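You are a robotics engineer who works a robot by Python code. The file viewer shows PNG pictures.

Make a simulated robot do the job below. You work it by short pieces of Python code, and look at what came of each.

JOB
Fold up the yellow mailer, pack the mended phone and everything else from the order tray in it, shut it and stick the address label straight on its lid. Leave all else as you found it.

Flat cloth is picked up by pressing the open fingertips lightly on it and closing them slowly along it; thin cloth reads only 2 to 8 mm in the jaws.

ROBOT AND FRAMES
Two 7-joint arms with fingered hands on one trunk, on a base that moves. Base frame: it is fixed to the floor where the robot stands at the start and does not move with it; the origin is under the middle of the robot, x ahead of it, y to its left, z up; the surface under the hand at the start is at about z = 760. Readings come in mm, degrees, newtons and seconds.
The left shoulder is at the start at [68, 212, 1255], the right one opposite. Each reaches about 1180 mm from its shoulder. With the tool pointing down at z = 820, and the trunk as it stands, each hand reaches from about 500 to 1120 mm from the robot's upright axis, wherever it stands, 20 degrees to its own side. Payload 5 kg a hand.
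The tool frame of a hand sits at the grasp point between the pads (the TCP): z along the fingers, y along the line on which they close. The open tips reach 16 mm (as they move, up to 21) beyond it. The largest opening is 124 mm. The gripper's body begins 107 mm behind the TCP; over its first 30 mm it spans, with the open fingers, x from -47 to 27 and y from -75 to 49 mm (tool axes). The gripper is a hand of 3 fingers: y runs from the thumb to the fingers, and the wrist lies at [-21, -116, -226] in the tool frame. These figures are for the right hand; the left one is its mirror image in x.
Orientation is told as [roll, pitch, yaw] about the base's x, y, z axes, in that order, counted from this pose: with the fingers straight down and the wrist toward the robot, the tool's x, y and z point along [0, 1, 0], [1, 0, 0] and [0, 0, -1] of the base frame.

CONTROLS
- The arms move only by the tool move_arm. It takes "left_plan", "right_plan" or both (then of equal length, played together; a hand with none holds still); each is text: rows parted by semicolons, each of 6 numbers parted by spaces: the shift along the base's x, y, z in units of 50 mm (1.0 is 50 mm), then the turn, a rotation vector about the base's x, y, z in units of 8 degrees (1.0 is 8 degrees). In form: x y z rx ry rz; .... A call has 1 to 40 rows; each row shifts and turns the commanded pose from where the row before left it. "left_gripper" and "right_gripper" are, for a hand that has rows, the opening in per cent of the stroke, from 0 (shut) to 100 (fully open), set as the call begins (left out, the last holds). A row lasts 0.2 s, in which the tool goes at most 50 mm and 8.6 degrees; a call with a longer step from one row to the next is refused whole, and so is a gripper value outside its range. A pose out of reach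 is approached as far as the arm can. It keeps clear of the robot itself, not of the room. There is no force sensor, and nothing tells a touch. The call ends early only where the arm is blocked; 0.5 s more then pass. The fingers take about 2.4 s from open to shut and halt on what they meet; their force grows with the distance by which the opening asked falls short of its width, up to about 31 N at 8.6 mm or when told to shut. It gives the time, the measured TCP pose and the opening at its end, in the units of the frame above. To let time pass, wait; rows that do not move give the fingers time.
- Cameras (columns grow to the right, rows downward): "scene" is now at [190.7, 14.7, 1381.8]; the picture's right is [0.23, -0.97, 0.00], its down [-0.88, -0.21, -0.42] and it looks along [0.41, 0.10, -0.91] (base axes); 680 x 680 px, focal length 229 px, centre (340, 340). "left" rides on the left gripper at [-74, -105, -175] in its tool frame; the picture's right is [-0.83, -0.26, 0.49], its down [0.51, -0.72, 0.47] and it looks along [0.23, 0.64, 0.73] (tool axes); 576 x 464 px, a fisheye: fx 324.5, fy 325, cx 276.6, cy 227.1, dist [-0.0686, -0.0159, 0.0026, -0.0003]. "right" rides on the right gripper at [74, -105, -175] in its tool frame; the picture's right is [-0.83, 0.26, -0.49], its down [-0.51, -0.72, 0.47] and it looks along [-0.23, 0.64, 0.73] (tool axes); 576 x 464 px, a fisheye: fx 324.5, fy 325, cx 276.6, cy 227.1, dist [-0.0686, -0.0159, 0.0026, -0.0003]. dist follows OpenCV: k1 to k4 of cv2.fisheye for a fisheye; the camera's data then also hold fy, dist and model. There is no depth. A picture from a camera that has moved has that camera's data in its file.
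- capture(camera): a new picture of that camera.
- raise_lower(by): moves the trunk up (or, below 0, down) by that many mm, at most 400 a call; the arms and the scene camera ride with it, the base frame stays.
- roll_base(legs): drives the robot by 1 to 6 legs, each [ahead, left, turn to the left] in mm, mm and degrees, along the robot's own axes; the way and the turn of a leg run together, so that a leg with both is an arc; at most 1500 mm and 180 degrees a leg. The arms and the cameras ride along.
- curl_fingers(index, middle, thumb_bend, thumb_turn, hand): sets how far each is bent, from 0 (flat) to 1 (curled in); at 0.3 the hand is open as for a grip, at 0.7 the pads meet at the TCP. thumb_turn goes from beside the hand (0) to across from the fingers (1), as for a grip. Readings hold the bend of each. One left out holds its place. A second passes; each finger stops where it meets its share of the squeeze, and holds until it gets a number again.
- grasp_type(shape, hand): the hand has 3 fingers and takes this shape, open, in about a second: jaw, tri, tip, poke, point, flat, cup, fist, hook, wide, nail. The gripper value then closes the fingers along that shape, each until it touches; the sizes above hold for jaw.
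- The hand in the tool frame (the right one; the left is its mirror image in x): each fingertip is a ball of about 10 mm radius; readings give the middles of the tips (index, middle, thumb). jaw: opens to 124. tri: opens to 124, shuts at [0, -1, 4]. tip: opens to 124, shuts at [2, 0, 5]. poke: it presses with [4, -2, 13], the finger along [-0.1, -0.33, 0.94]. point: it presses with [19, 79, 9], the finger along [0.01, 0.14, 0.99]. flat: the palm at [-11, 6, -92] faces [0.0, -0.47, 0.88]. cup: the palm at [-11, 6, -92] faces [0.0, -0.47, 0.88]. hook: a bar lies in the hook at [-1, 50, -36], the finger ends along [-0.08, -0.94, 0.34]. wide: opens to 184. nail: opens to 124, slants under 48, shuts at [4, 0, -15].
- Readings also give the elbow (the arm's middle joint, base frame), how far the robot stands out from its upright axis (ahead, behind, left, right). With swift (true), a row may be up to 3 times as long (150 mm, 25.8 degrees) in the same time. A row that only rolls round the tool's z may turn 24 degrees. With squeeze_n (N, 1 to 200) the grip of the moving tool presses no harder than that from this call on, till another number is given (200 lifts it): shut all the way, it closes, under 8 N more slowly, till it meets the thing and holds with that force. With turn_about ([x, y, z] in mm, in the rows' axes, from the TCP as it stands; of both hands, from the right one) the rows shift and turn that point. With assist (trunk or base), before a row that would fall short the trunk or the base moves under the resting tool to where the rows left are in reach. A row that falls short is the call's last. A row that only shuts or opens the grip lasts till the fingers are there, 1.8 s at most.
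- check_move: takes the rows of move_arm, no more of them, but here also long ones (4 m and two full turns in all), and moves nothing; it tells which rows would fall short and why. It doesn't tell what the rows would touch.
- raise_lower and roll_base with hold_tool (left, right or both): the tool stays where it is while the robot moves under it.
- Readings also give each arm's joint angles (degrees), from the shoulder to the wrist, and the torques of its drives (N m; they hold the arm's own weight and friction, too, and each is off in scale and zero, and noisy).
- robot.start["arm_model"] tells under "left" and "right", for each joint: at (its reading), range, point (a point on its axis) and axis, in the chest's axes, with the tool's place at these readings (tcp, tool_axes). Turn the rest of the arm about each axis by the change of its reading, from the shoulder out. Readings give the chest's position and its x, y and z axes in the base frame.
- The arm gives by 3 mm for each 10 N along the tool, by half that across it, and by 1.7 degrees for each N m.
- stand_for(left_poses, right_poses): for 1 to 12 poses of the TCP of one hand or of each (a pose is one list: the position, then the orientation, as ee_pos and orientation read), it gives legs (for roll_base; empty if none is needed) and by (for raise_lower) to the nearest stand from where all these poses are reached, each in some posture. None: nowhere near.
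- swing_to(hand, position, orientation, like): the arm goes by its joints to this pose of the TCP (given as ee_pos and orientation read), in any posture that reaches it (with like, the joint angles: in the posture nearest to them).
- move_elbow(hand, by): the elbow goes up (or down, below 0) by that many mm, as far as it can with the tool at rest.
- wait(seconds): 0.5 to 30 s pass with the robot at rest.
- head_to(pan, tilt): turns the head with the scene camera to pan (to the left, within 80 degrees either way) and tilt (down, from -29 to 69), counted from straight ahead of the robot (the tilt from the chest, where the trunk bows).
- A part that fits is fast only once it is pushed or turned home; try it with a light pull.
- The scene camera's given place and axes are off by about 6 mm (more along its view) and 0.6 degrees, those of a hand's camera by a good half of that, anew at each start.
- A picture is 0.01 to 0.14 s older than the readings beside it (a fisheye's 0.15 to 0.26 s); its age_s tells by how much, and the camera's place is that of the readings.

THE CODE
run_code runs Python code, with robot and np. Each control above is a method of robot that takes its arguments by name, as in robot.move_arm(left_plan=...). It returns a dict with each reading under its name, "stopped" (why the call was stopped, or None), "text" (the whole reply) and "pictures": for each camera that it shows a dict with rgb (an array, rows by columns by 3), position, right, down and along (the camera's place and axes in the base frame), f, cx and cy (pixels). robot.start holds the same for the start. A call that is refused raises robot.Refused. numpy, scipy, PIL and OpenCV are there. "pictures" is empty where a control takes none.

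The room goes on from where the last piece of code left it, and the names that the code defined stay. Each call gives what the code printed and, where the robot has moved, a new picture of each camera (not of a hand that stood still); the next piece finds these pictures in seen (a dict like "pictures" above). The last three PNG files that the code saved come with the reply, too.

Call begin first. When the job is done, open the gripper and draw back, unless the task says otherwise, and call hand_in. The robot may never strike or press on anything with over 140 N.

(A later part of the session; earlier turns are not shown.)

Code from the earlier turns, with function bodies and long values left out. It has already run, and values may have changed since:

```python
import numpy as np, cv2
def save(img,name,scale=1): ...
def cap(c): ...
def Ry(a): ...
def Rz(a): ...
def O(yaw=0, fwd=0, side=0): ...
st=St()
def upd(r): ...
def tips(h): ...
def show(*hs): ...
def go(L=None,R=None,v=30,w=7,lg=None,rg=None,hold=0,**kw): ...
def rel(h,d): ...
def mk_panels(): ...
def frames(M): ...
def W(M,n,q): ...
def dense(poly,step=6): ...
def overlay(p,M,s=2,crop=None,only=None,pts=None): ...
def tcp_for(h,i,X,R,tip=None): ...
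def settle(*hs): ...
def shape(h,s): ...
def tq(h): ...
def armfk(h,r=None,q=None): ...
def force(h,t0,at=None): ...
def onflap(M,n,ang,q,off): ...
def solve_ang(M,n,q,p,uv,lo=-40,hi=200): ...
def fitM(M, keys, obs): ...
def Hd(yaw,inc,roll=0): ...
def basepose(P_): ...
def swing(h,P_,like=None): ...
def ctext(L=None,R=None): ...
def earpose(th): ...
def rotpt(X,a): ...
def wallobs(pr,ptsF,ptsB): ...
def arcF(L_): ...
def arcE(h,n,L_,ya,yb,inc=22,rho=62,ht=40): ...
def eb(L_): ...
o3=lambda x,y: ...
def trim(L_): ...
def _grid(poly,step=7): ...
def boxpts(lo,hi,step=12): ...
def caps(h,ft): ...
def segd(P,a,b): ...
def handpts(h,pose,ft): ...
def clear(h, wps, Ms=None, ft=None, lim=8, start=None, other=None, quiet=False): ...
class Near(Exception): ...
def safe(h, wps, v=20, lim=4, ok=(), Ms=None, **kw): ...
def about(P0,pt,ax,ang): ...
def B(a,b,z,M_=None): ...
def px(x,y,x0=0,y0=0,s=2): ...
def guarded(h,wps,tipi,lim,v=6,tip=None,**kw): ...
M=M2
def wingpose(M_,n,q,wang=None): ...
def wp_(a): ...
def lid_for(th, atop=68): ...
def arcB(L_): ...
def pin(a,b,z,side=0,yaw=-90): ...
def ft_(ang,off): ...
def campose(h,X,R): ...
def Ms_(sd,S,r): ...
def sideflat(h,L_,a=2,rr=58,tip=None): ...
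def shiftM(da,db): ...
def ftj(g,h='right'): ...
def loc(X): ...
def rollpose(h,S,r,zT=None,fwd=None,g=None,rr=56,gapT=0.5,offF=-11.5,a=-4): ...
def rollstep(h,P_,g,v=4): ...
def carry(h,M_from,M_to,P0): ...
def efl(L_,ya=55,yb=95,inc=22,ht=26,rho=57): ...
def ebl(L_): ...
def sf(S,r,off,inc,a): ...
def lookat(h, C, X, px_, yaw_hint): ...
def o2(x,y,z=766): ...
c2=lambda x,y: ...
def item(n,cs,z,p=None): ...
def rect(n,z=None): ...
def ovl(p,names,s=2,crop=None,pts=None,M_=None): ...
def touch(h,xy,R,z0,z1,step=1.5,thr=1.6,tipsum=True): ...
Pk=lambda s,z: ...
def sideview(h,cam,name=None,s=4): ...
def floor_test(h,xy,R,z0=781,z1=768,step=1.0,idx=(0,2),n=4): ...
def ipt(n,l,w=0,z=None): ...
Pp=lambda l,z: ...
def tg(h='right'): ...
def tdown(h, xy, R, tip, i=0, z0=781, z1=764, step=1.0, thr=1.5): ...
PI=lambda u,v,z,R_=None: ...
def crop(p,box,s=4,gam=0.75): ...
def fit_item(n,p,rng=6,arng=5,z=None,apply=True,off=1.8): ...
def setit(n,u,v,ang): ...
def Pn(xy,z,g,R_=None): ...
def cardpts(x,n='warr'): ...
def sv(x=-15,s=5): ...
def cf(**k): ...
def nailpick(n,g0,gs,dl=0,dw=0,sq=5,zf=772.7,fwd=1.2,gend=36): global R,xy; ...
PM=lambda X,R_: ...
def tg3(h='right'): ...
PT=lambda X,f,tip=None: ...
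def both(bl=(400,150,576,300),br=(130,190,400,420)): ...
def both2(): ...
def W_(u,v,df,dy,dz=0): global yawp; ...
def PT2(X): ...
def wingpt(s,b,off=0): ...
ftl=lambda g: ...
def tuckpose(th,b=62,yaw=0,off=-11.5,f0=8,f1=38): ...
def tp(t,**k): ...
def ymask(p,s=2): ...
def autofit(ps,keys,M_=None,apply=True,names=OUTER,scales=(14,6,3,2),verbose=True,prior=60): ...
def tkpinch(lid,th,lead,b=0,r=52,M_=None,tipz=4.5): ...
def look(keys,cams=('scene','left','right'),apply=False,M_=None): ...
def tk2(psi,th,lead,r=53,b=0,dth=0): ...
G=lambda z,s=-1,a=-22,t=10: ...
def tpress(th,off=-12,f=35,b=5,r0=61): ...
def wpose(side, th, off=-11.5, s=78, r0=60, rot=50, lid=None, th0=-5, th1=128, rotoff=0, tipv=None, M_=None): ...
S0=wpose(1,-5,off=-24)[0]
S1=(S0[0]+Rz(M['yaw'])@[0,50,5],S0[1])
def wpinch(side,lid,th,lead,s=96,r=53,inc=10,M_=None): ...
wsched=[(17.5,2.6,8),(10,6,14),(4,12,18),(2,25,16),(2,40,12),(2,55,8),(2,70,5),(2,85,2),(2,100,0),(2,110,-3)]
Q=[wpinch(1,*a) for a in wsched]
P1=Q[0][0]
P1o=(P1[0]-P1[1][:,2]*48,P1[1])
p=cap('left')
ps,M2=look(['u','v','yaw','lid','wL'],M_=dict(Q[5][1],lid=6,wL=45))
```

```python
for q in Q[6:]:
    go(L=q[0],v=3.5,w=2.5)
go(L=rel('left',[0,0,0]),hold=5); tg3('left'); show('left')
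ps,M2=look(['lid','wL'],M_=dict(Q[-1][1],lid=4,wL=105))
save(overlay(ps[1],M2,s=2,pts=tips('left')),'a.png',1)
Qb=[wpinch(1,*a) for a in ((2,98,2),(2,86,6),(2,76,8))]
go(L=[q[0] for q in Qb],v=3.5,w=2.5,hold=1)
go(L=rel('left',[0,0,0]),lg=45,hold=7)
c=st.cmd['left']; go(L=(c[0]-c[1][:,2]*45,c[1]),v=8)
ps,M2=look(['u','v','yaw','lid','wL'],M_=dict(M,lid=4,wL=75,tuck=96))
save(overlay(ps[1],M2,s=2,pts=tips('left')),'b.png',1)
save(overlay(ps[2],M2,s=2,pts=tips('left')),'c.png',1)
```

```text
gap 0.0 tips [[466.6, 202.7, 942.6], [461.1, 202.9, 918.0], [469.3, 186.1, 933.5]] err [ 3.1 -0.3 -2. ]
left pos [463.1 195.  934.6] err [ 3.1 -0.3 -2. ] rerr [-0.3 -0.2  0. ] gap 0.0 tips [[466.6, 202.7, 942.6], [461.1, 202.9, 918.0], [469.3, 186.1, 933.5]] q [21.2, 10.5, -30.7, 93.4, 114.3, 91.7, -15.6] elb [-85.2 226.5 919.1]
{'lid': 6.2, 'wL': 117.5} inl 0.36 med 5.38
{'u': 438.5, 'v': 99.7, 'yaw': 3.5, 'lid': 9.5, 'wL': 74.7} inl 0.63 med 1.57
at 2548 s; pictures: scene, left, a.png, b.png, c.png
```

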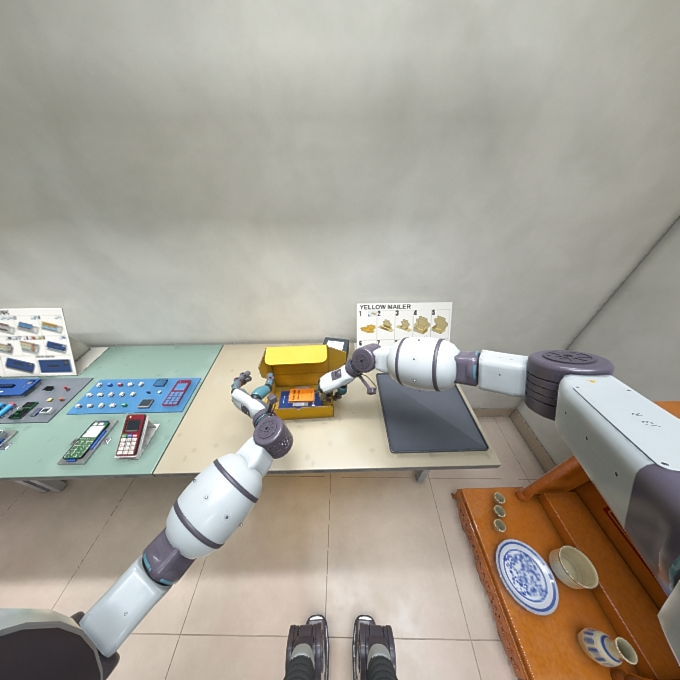

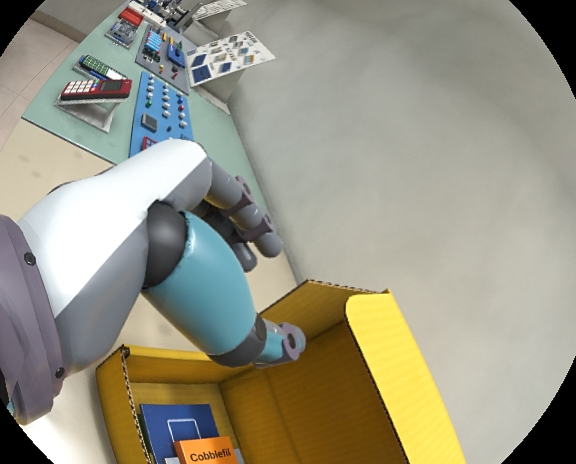

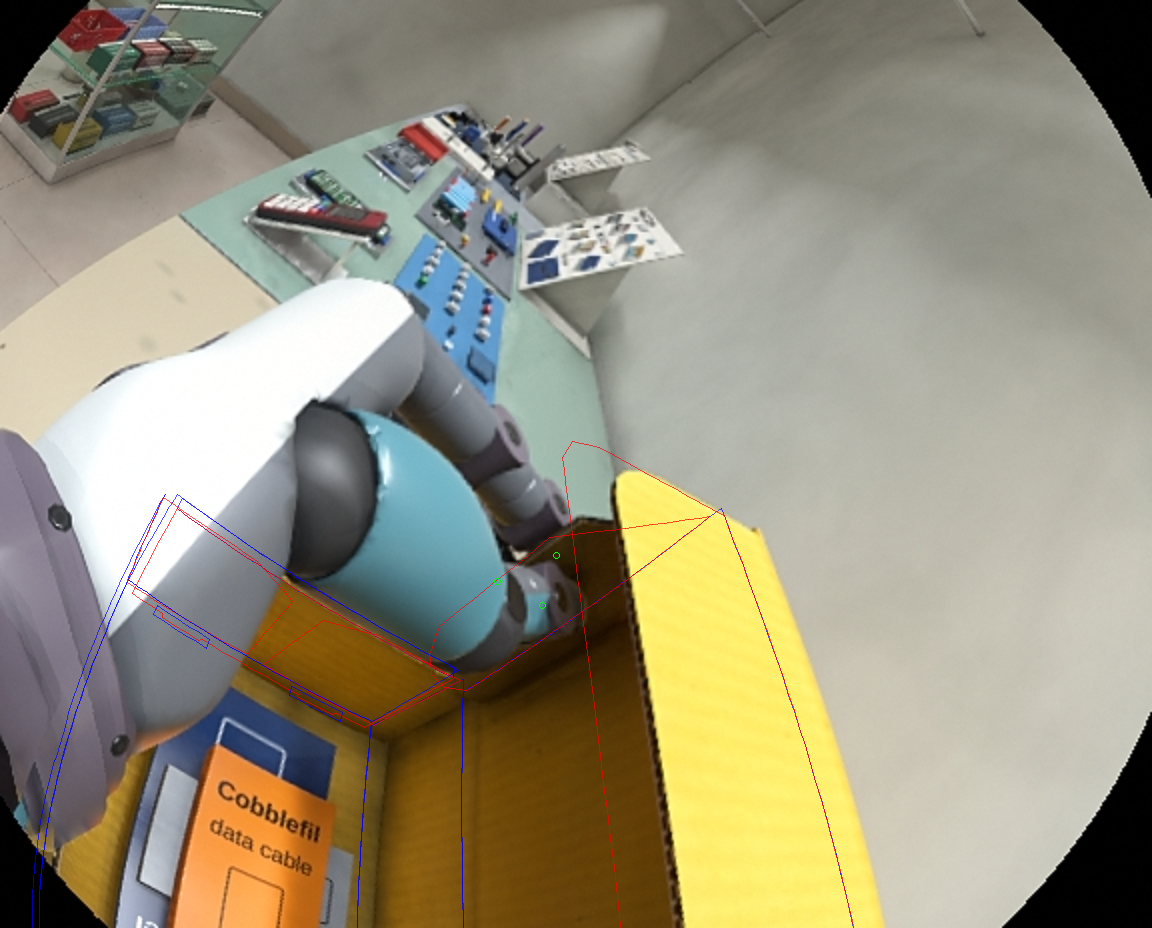

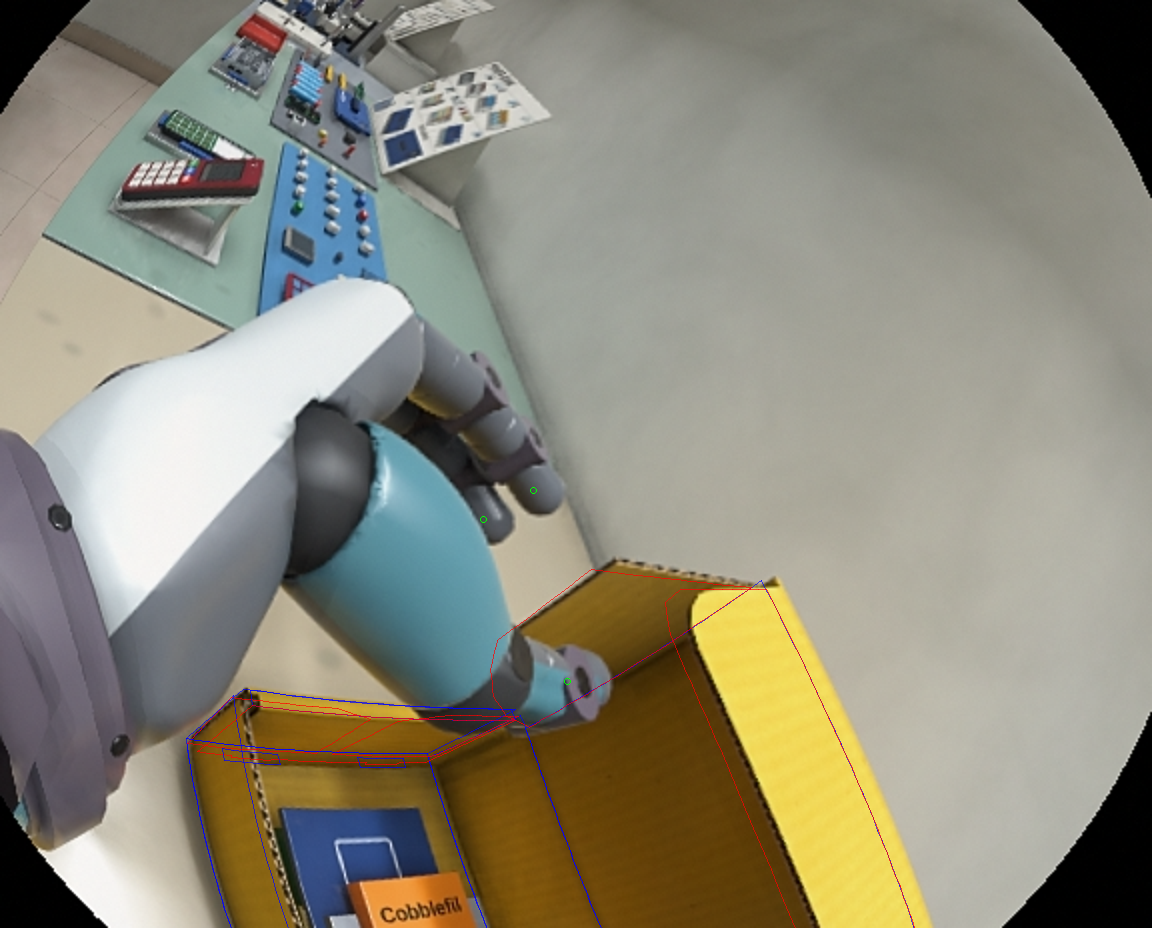

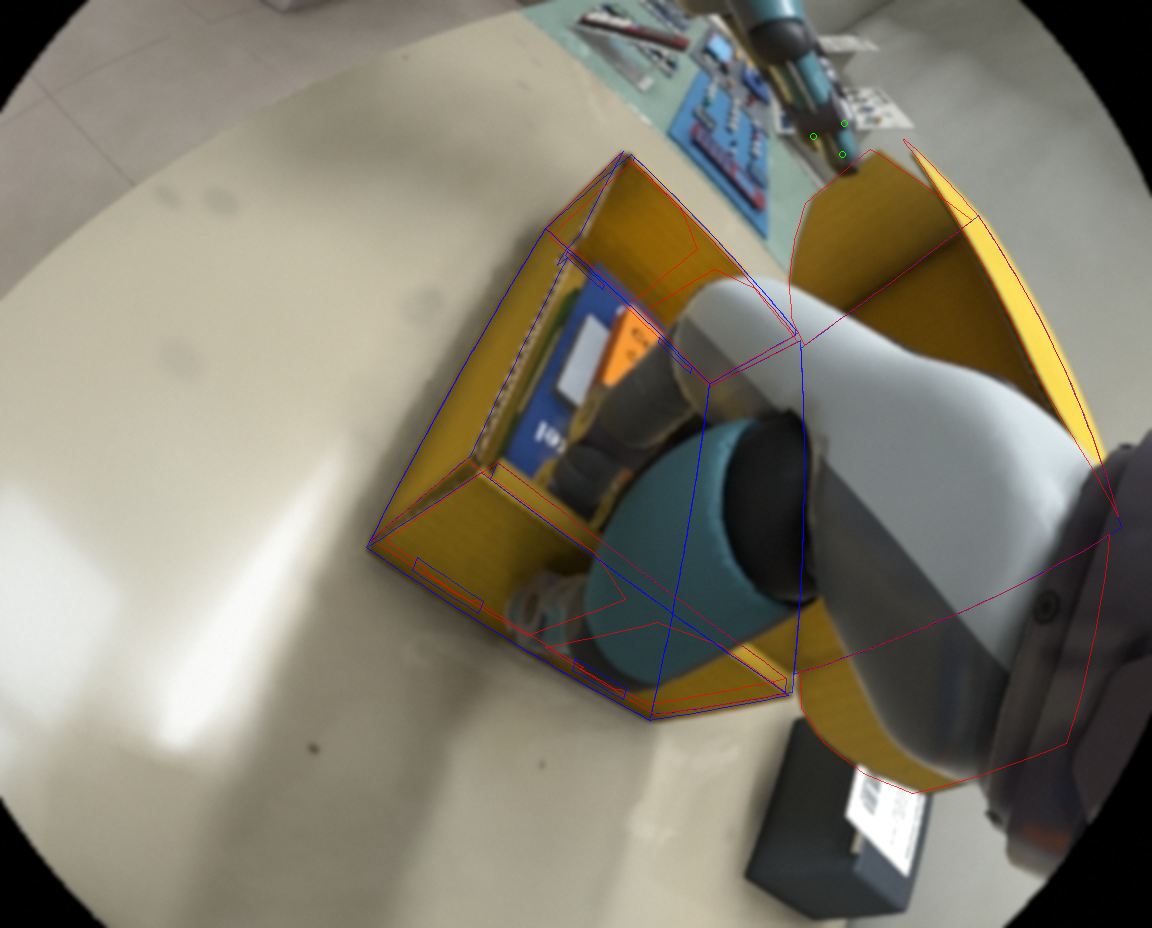

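```python
M.update(u=438.5,v=99.7,yaw=3.5,lid=9.5,wL=74.7,tuck=96)
seq=[cap('left')]
for dt in (10,20,30):
    upd(robot.wait(seconds=dt)); seq.append(cap('left'))
ims=[overlay(p,M,s=4,crop=(280,260,420,360)) for p in seq]
save(np.vstack([np.hstack(ims[:2]),np.hstack(ims[2:])]),'a.png',1)
p=cap('right'); save(overlay(p,M,s=5,crop=(380,50,576,260)),'b.png',1)
```

```text
at 2608 s; pictures: scene, a.png, b.png
```

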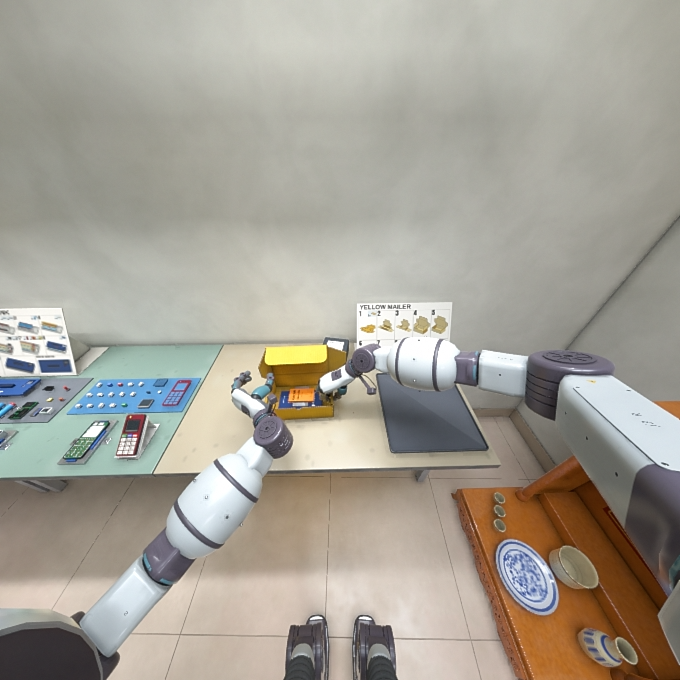

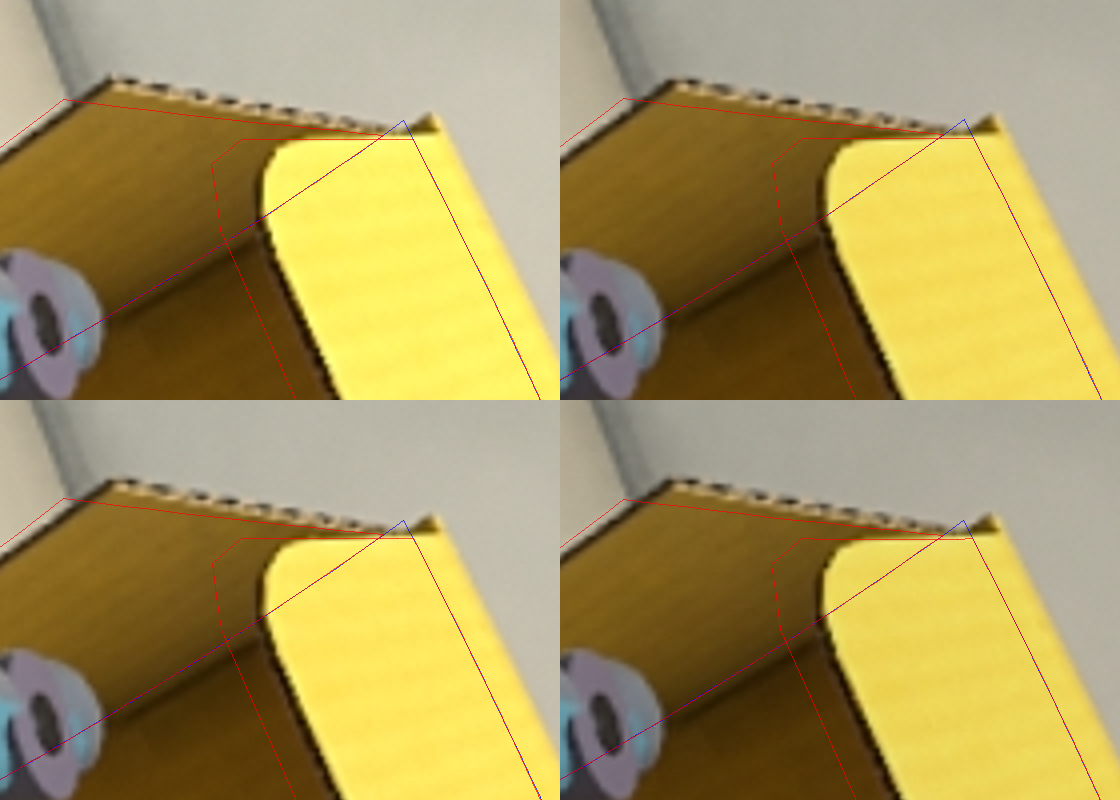

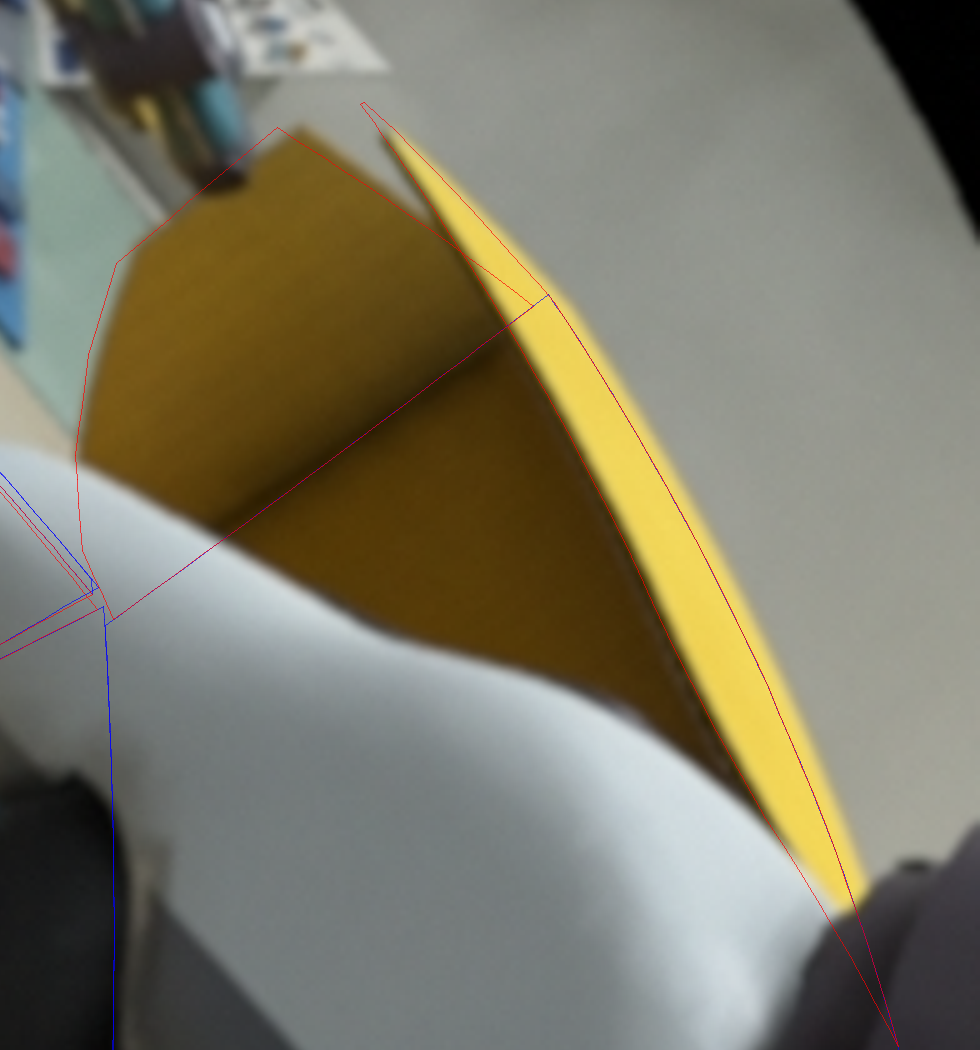

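```python
M.update(lid=7.8,tuck=98,wL=73)
fL=np.array(st.r['left_fingertips']); tipL=(fL[0]+fL[1])/2
def tpress(th,off=-12,f=35,b=5,r0=61,lid=None):
    r=r0-np.radians(th-73)*10; R_=O(M['yaw'],f); X=onflap(dict(M,lid=M['lid'] if lid is None else lid),'tuck',th,(310.5+r,b),off)
    return (X-R_@tipL,R_)
Pa=tpress(98,off=-30); c=st.cmd['left']
app=[(c[0]+[-35,0,30],c[1]),(np.array([370,170,990.]),Rz(35)@O(0,22,-40)),(Pa[0]+[-45,0,15],O(M['yaw'],35)),Pa]
safe('left',app,v=14,w=6,lim=8,hold=1); tg3('left')
ps=[cap(c) for c in ('scene','left','right')]
save(overlay(ps[2],M,s=5,crop=(380,50,576,260),pts=tips('left')),'a.png',1)
go(L=[tpress(t,lid=l) for t,l in ((98,7.8),(105,7.3),(112,6.5),(120,5.5),(128,4.5),(135,3.5),(142,3))],v=4,hold=8); tg3('left')
p=cap('right'); save(overlay(p,dict(M,lid=3,tuck=142),s=5,crop=(380,50,576,260),pts=tips('left')),'b.png',1)
go(L=[tpress(t,lid=3) for t in (135,128,120,112,104,96,90)],v=3,hold=3)
M.update(lid=3,tuck=105)
p=cap('right'); save(overlay(p,M,s=5,crop=(380,50,576,260),pts=tips('left')),'c.png',1)
```

```text
gap 55.6 tips [[448.7, 93.4, 1005.2], [447.4, 116.9, 1005.2], [383.8, 98.1, 963.5]] err [ 1.5 -0.1 -4.1]
  gap 56.2 tips [[483.7, 93.7, 960.6], [482.6, 117.2, 960.5], [419.4, 98.6, 918.2]] err [ 1.7 -1.9 -1.7]
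at 2624 s; pictures: scene, left, a.png, b.png, c.png
```

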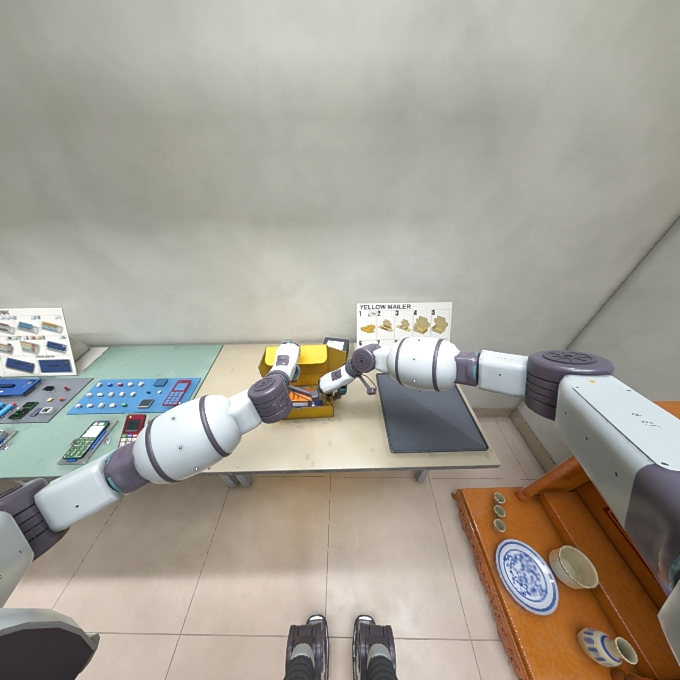

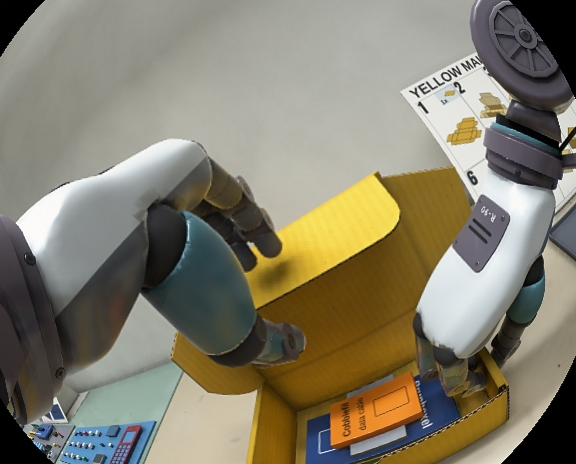

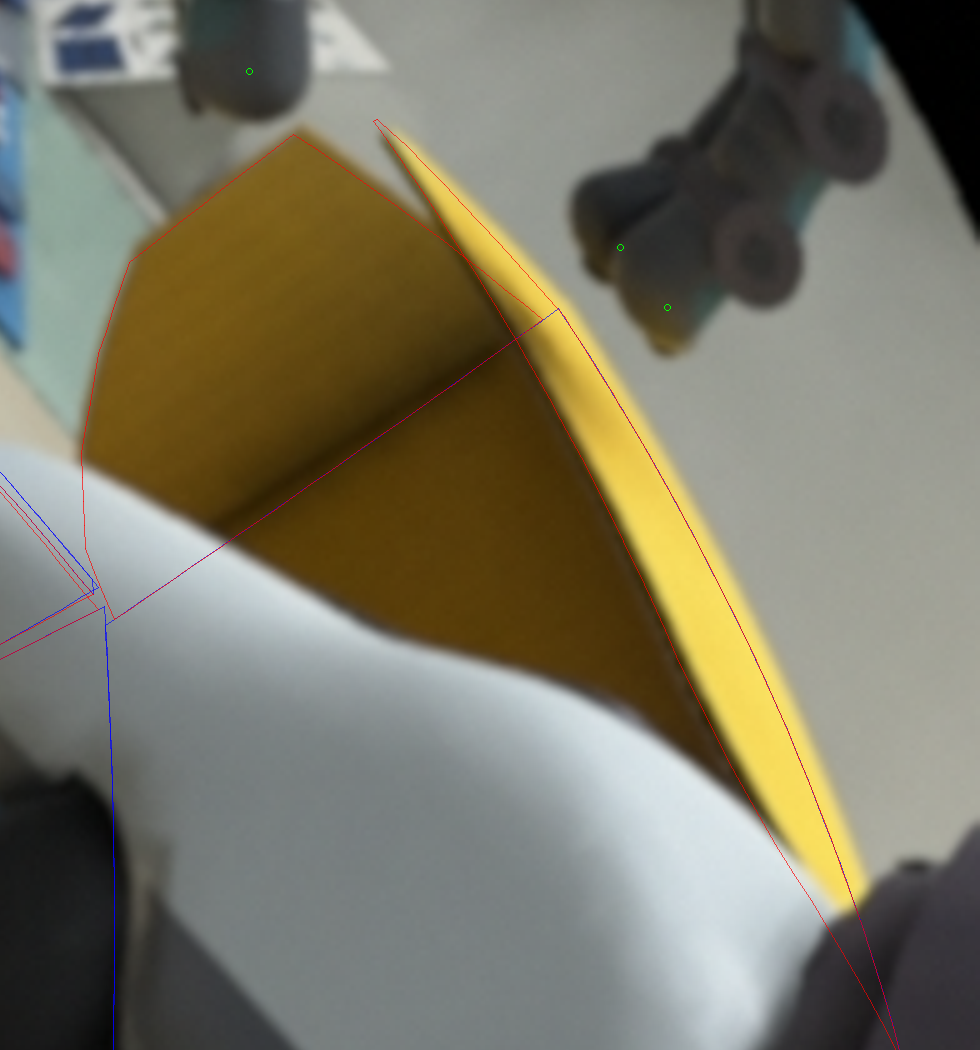

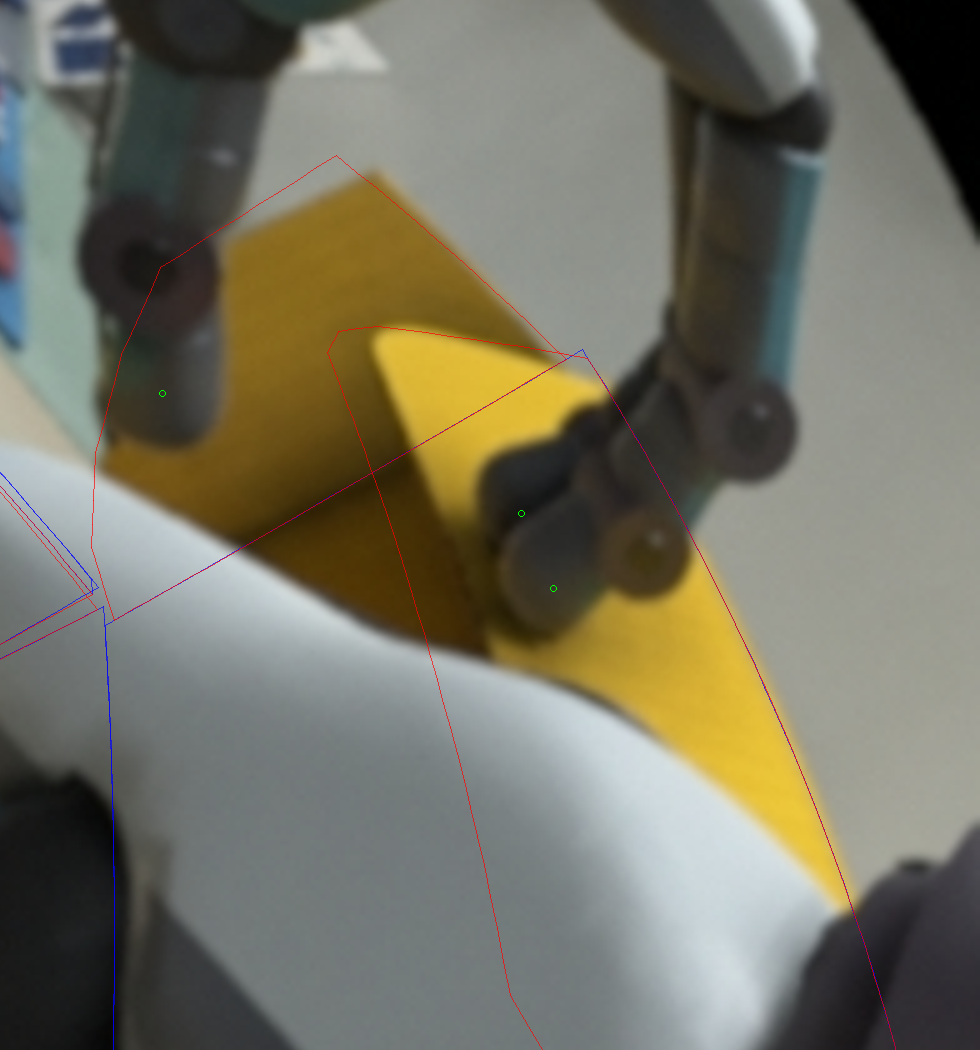

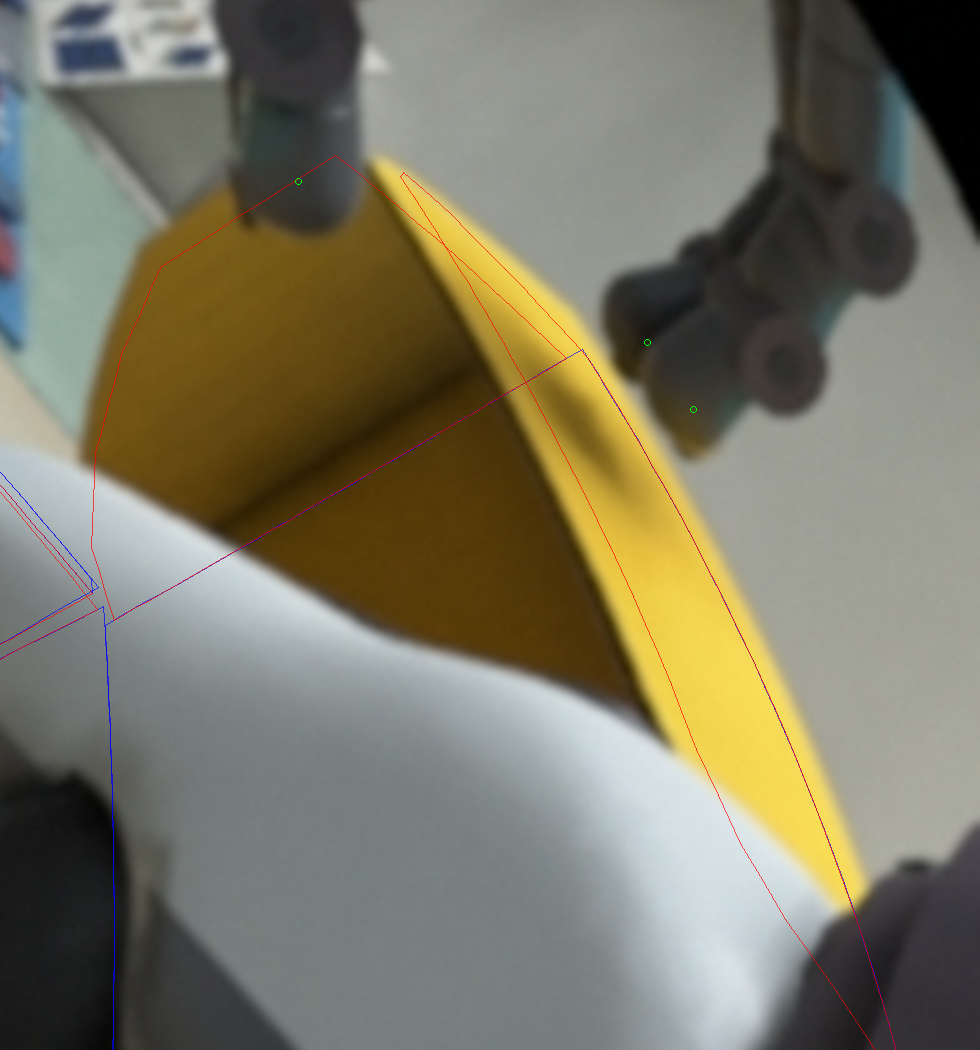

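```python
M.update(lid=6.5,tuck=107,wL=73)
ths=(73,80,88,96,104,112,120,127)
Q=[wpose(1,t,s=88,r0=58,rot=15,rotoff=42,th0=73,th1=127,lid=6.5-3*(t-73)/54) for t in ths]
S0=wpose(1,73,off=-26,s=88,r0=58,rot=15,rotoff=42,th0=73)[0]; S1=(S0[0]-S0[1][:,2]*30+Rz(M['yaw'])@[-20,0,0],S0[1])
c=st.cmd['left']; app=[(c[0]+[-55,10,15],c[1]),(np.array([365,190,980.]),Rz(25)@O(0,20,-40)),S1,S0]
clear('left',app,lim=15); ctext(L=app+[q[0] for q in Q])
clear('left',[q[0] for q in Q],Ms=[q[1] for q in Q],lim=25)
safe('left',app,v=14,w=6,lim=6,hold=1); tg3('left')
ps,M2=look(['lid','wL'],M_=M)
save(overlay(ps[1],M,s=2,pts=tips('left')),'a.png',1)
```

```text
left near: {'wL/tip0': (14, 3)}
every row is in reach
left near: {'wL/f0': (15, 0), 'wL/tip0': (-1, 7), 'wL/f1': (20, 0), 'wL/tip1': (2, 0), 'tuck/f0': (19, 7), 'tuck/tip0': (22, 7)}
  gap 55.8 tips [[464.3, 251.8, 932.6], [461.5, 254.6, 909.4], [407.6, 200.0, 924.9]] err [ 3.9 -1.2 -2.5]
{'lid': 8.8, 'wL': 73.8} inl 0.69 med 1.56
at 2630 s; pictures: scene, left, a.png
```

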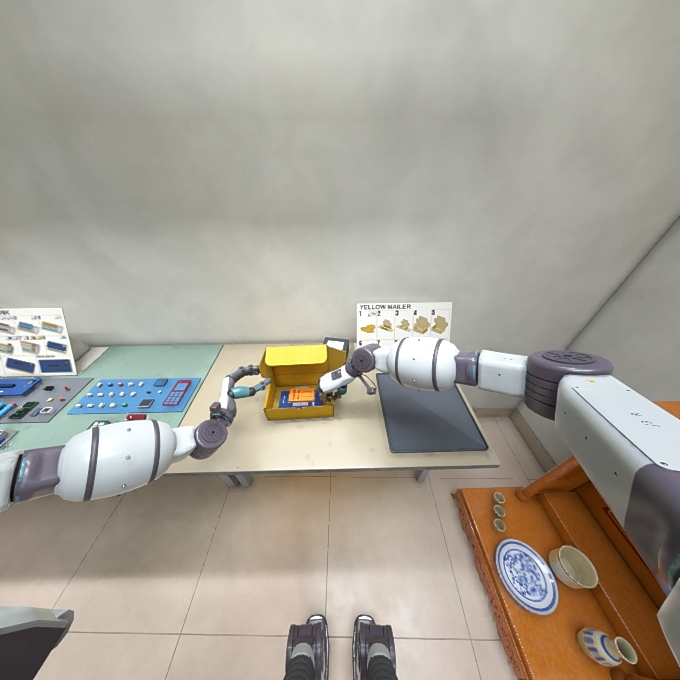

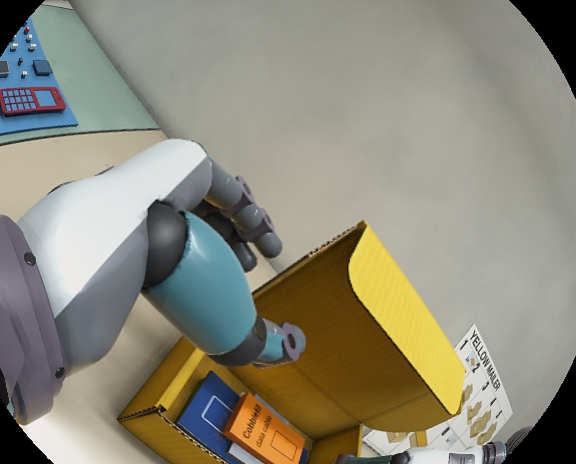

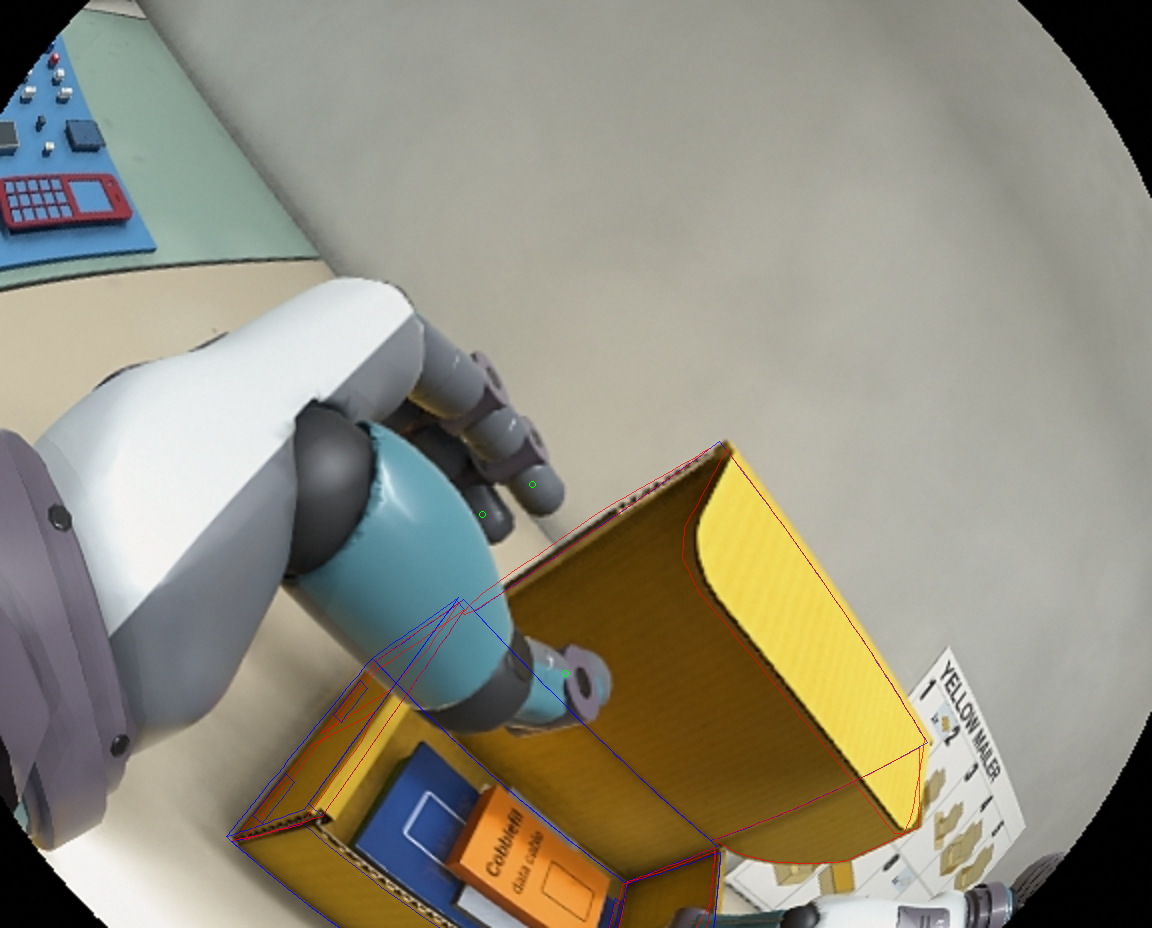

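```python
cor=np.array([-3.,1,2])
go(L=[(q[0][0]+cor,q[0][1]) for q in Q],v=3.5,w=3,hold=8); tg3('left'); tg3()
ps,M2=look(['lid','wL'],M_=dict(M,lid=4,wL=125))
save(overlay(ps[1],M2,s=2,pts=tips('left')),'a.png',1)
go(L=[(q[0][0]+cor,q[0][1]) for q in Q[::-1][1:]],v=3,w=3,hold=3)
ps,M2=look(['lid','wL'],M_=dict(M,lid=5,wL=90))
save(overlay(ps[1],M2,s=2,pts=tips('left')),'b.png',1)
save(overlay(ps[0],M2,s=6,crop=(230,325,370,435)),'c.png',1)
```

```text
gap 56.0 tips [[469.0, 190.9, 937.0], [465.6, 193.1, 913.8], [427.6, 126.2, 928.7]] err [ 2.7 -0.4 -3.1]
  gap 8.5 tips [[410.0, -9.5, 806.8], [434.6, -7.9, 811.7], [419.9, -32.7, 809.3]] err [-1.3  0.4  5.5]
{'lid': 4.6, 'wL': 130.2} inl 0.53 med 2.76
{'lid': 8.1, 'wL': 93.7} inl 0.65 med 2.0
at 2643 s; pictures: scene, left, a.png, b.png, c.png
```

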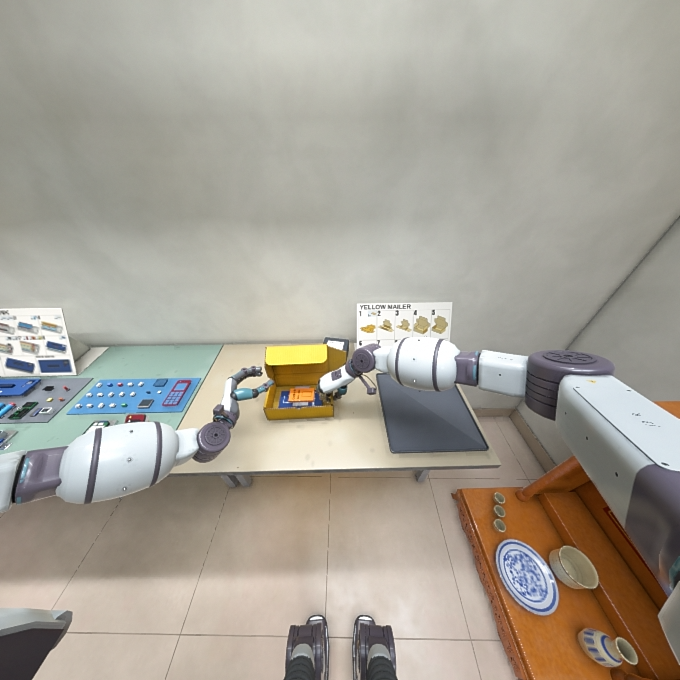

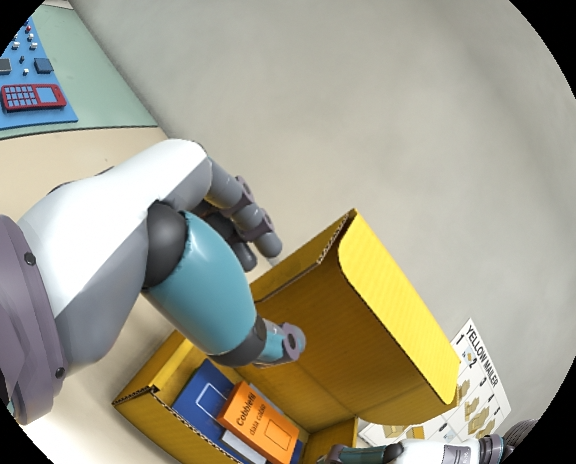

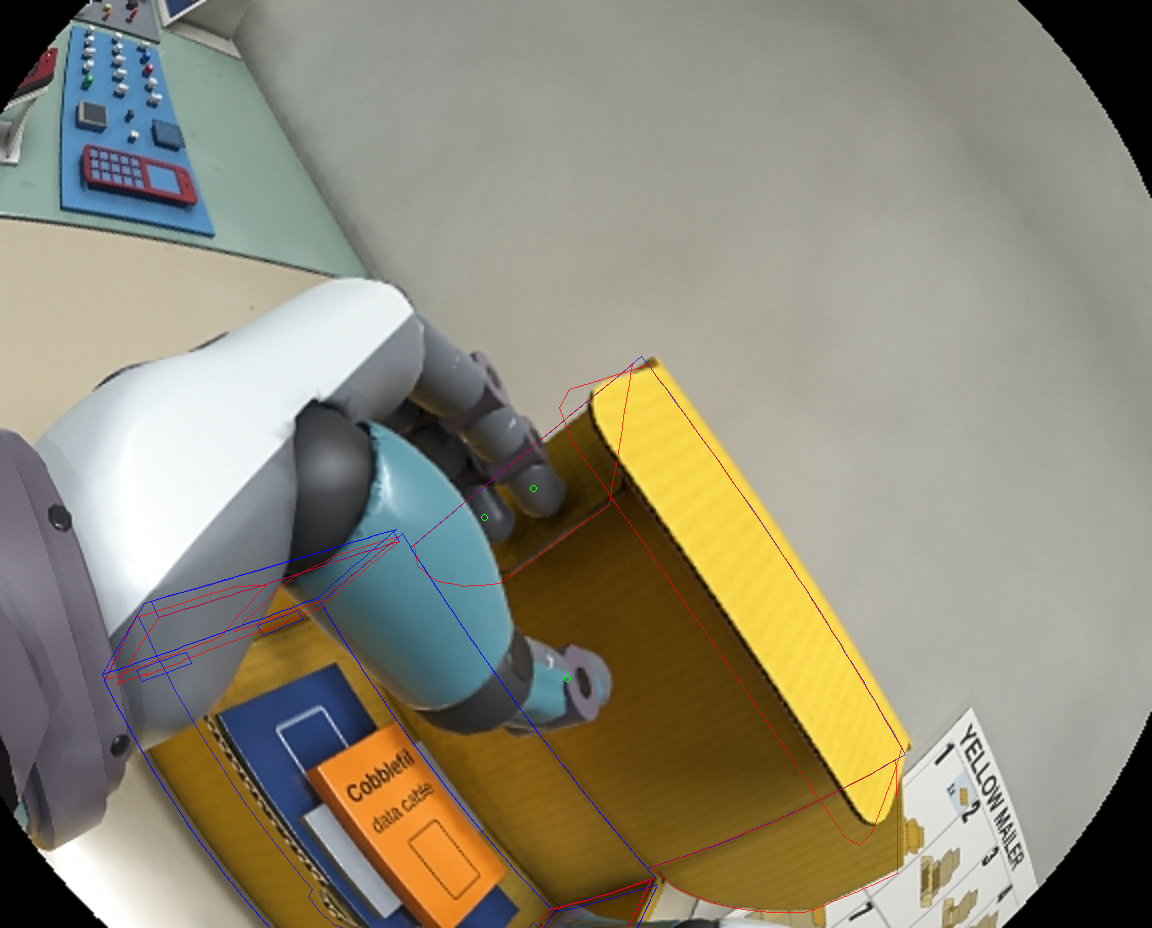

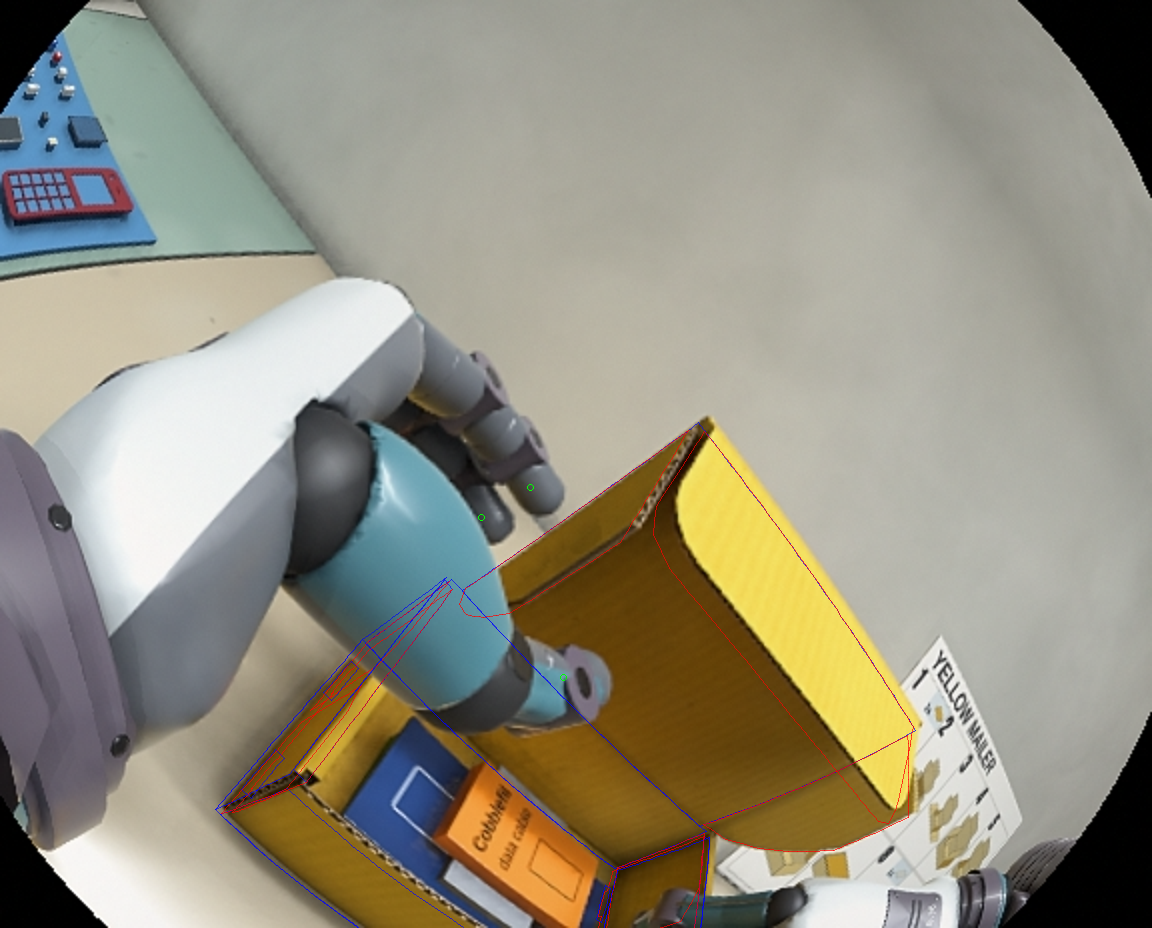

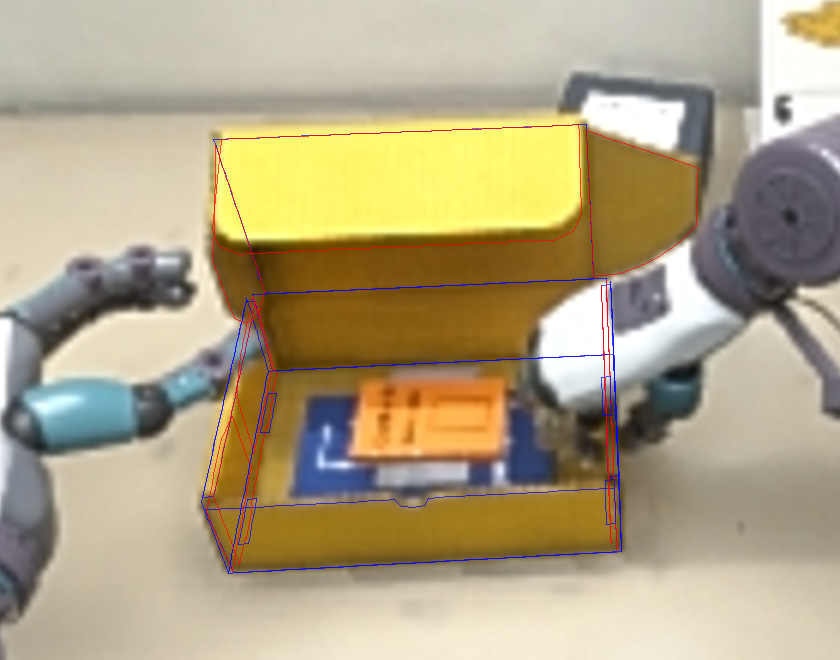

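```python
M.update(lid=7,wL=92.5,tuck=104,wR=8)
for (u_,v_,y_) in ((400,60,0),(400,40,10),(400,20,15),(400,20,25)):
    Mt=dict(M,u=u_,v=v_,yaw=y_)
    Qr=[wpinch(-1,*a,M_=Mt) for a in [(7,8,8),(4,12,16),(2,25,16),(2,40,12),(2,55,8),(2,70,5),(2,85,2),(2,100,0),(2,110,-3)]]
    P1=Qr[0][0]; P1o=(P1[0]-P1[1][:,2]*48,P1[1])
    print((u_,v_,y_)); ctext(R=[(np.array([400,-150,920.]),O(60,0,20)),P1o]+[q[0] for q in Qr])
    HLw=(B(-30,120,812,Mt),O(-90+y_,0,12))
    clear('right',[q[0] for q in Qr],Ms=[q[1] for q in Qr],ft=ftj(0),lim=25,other=HLw)
```

```text
(400, 60, 0)
every row is in reach
right near: {'wR/f0': (3, 1), 'wR/tip0': (1, 8), 'wR/f1': (10, 1), 'wR/tip1': (0, 3), 'wR/th': (5, 8), 'wR/tip2': (-1, 8), 'tuck/th': (15, 8), 'tuck/f0': (18, 8), 'tuck/tip0': (20, 8)}
(400, 40, 10)
every row is in reach
right near: {'wR/f0': (3, 1), 'wR/tip0': (1, 8), 'wR/f1': (10, 1), 'wR/tip1': (0, 3), 'wR/th': (5, 8), 'wR/tip2': (-1, 8), 'tuck/th': (15, 8), 'tuck/f0': (18, 8), 'tuck/tip0': (20, 8)}
(400, 20, 15)
every row is in reach
right near: {'wR/f0': (3, 1), 'wR/tip0': (1, 8), 'wR/f1': (10, 1), 'wR/tip1': (0, 3), 'wR/th': (5, 8), 'wR/tip2': (-1, 8), 'tuck/th': (15, 8), 'tuck/f0': (18, 8), 'tuck/tip0': (20, 8)}
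(400, 20, 25)
every row is in reach
right near: {'wR/f0': (3, 1), 'wR/tip0': (1, 8), 'wR/f1': (10, 1), 'wR/tip1': (0, 3), 'wR/th': (5, 8), 'wR/tip2': (-1, 8), 'tuck/th': (15, 8), 'tuck/f0': (18, 8), 'tuck/tip0': (20, 8)}
at 2643 s; pictures: scene
```

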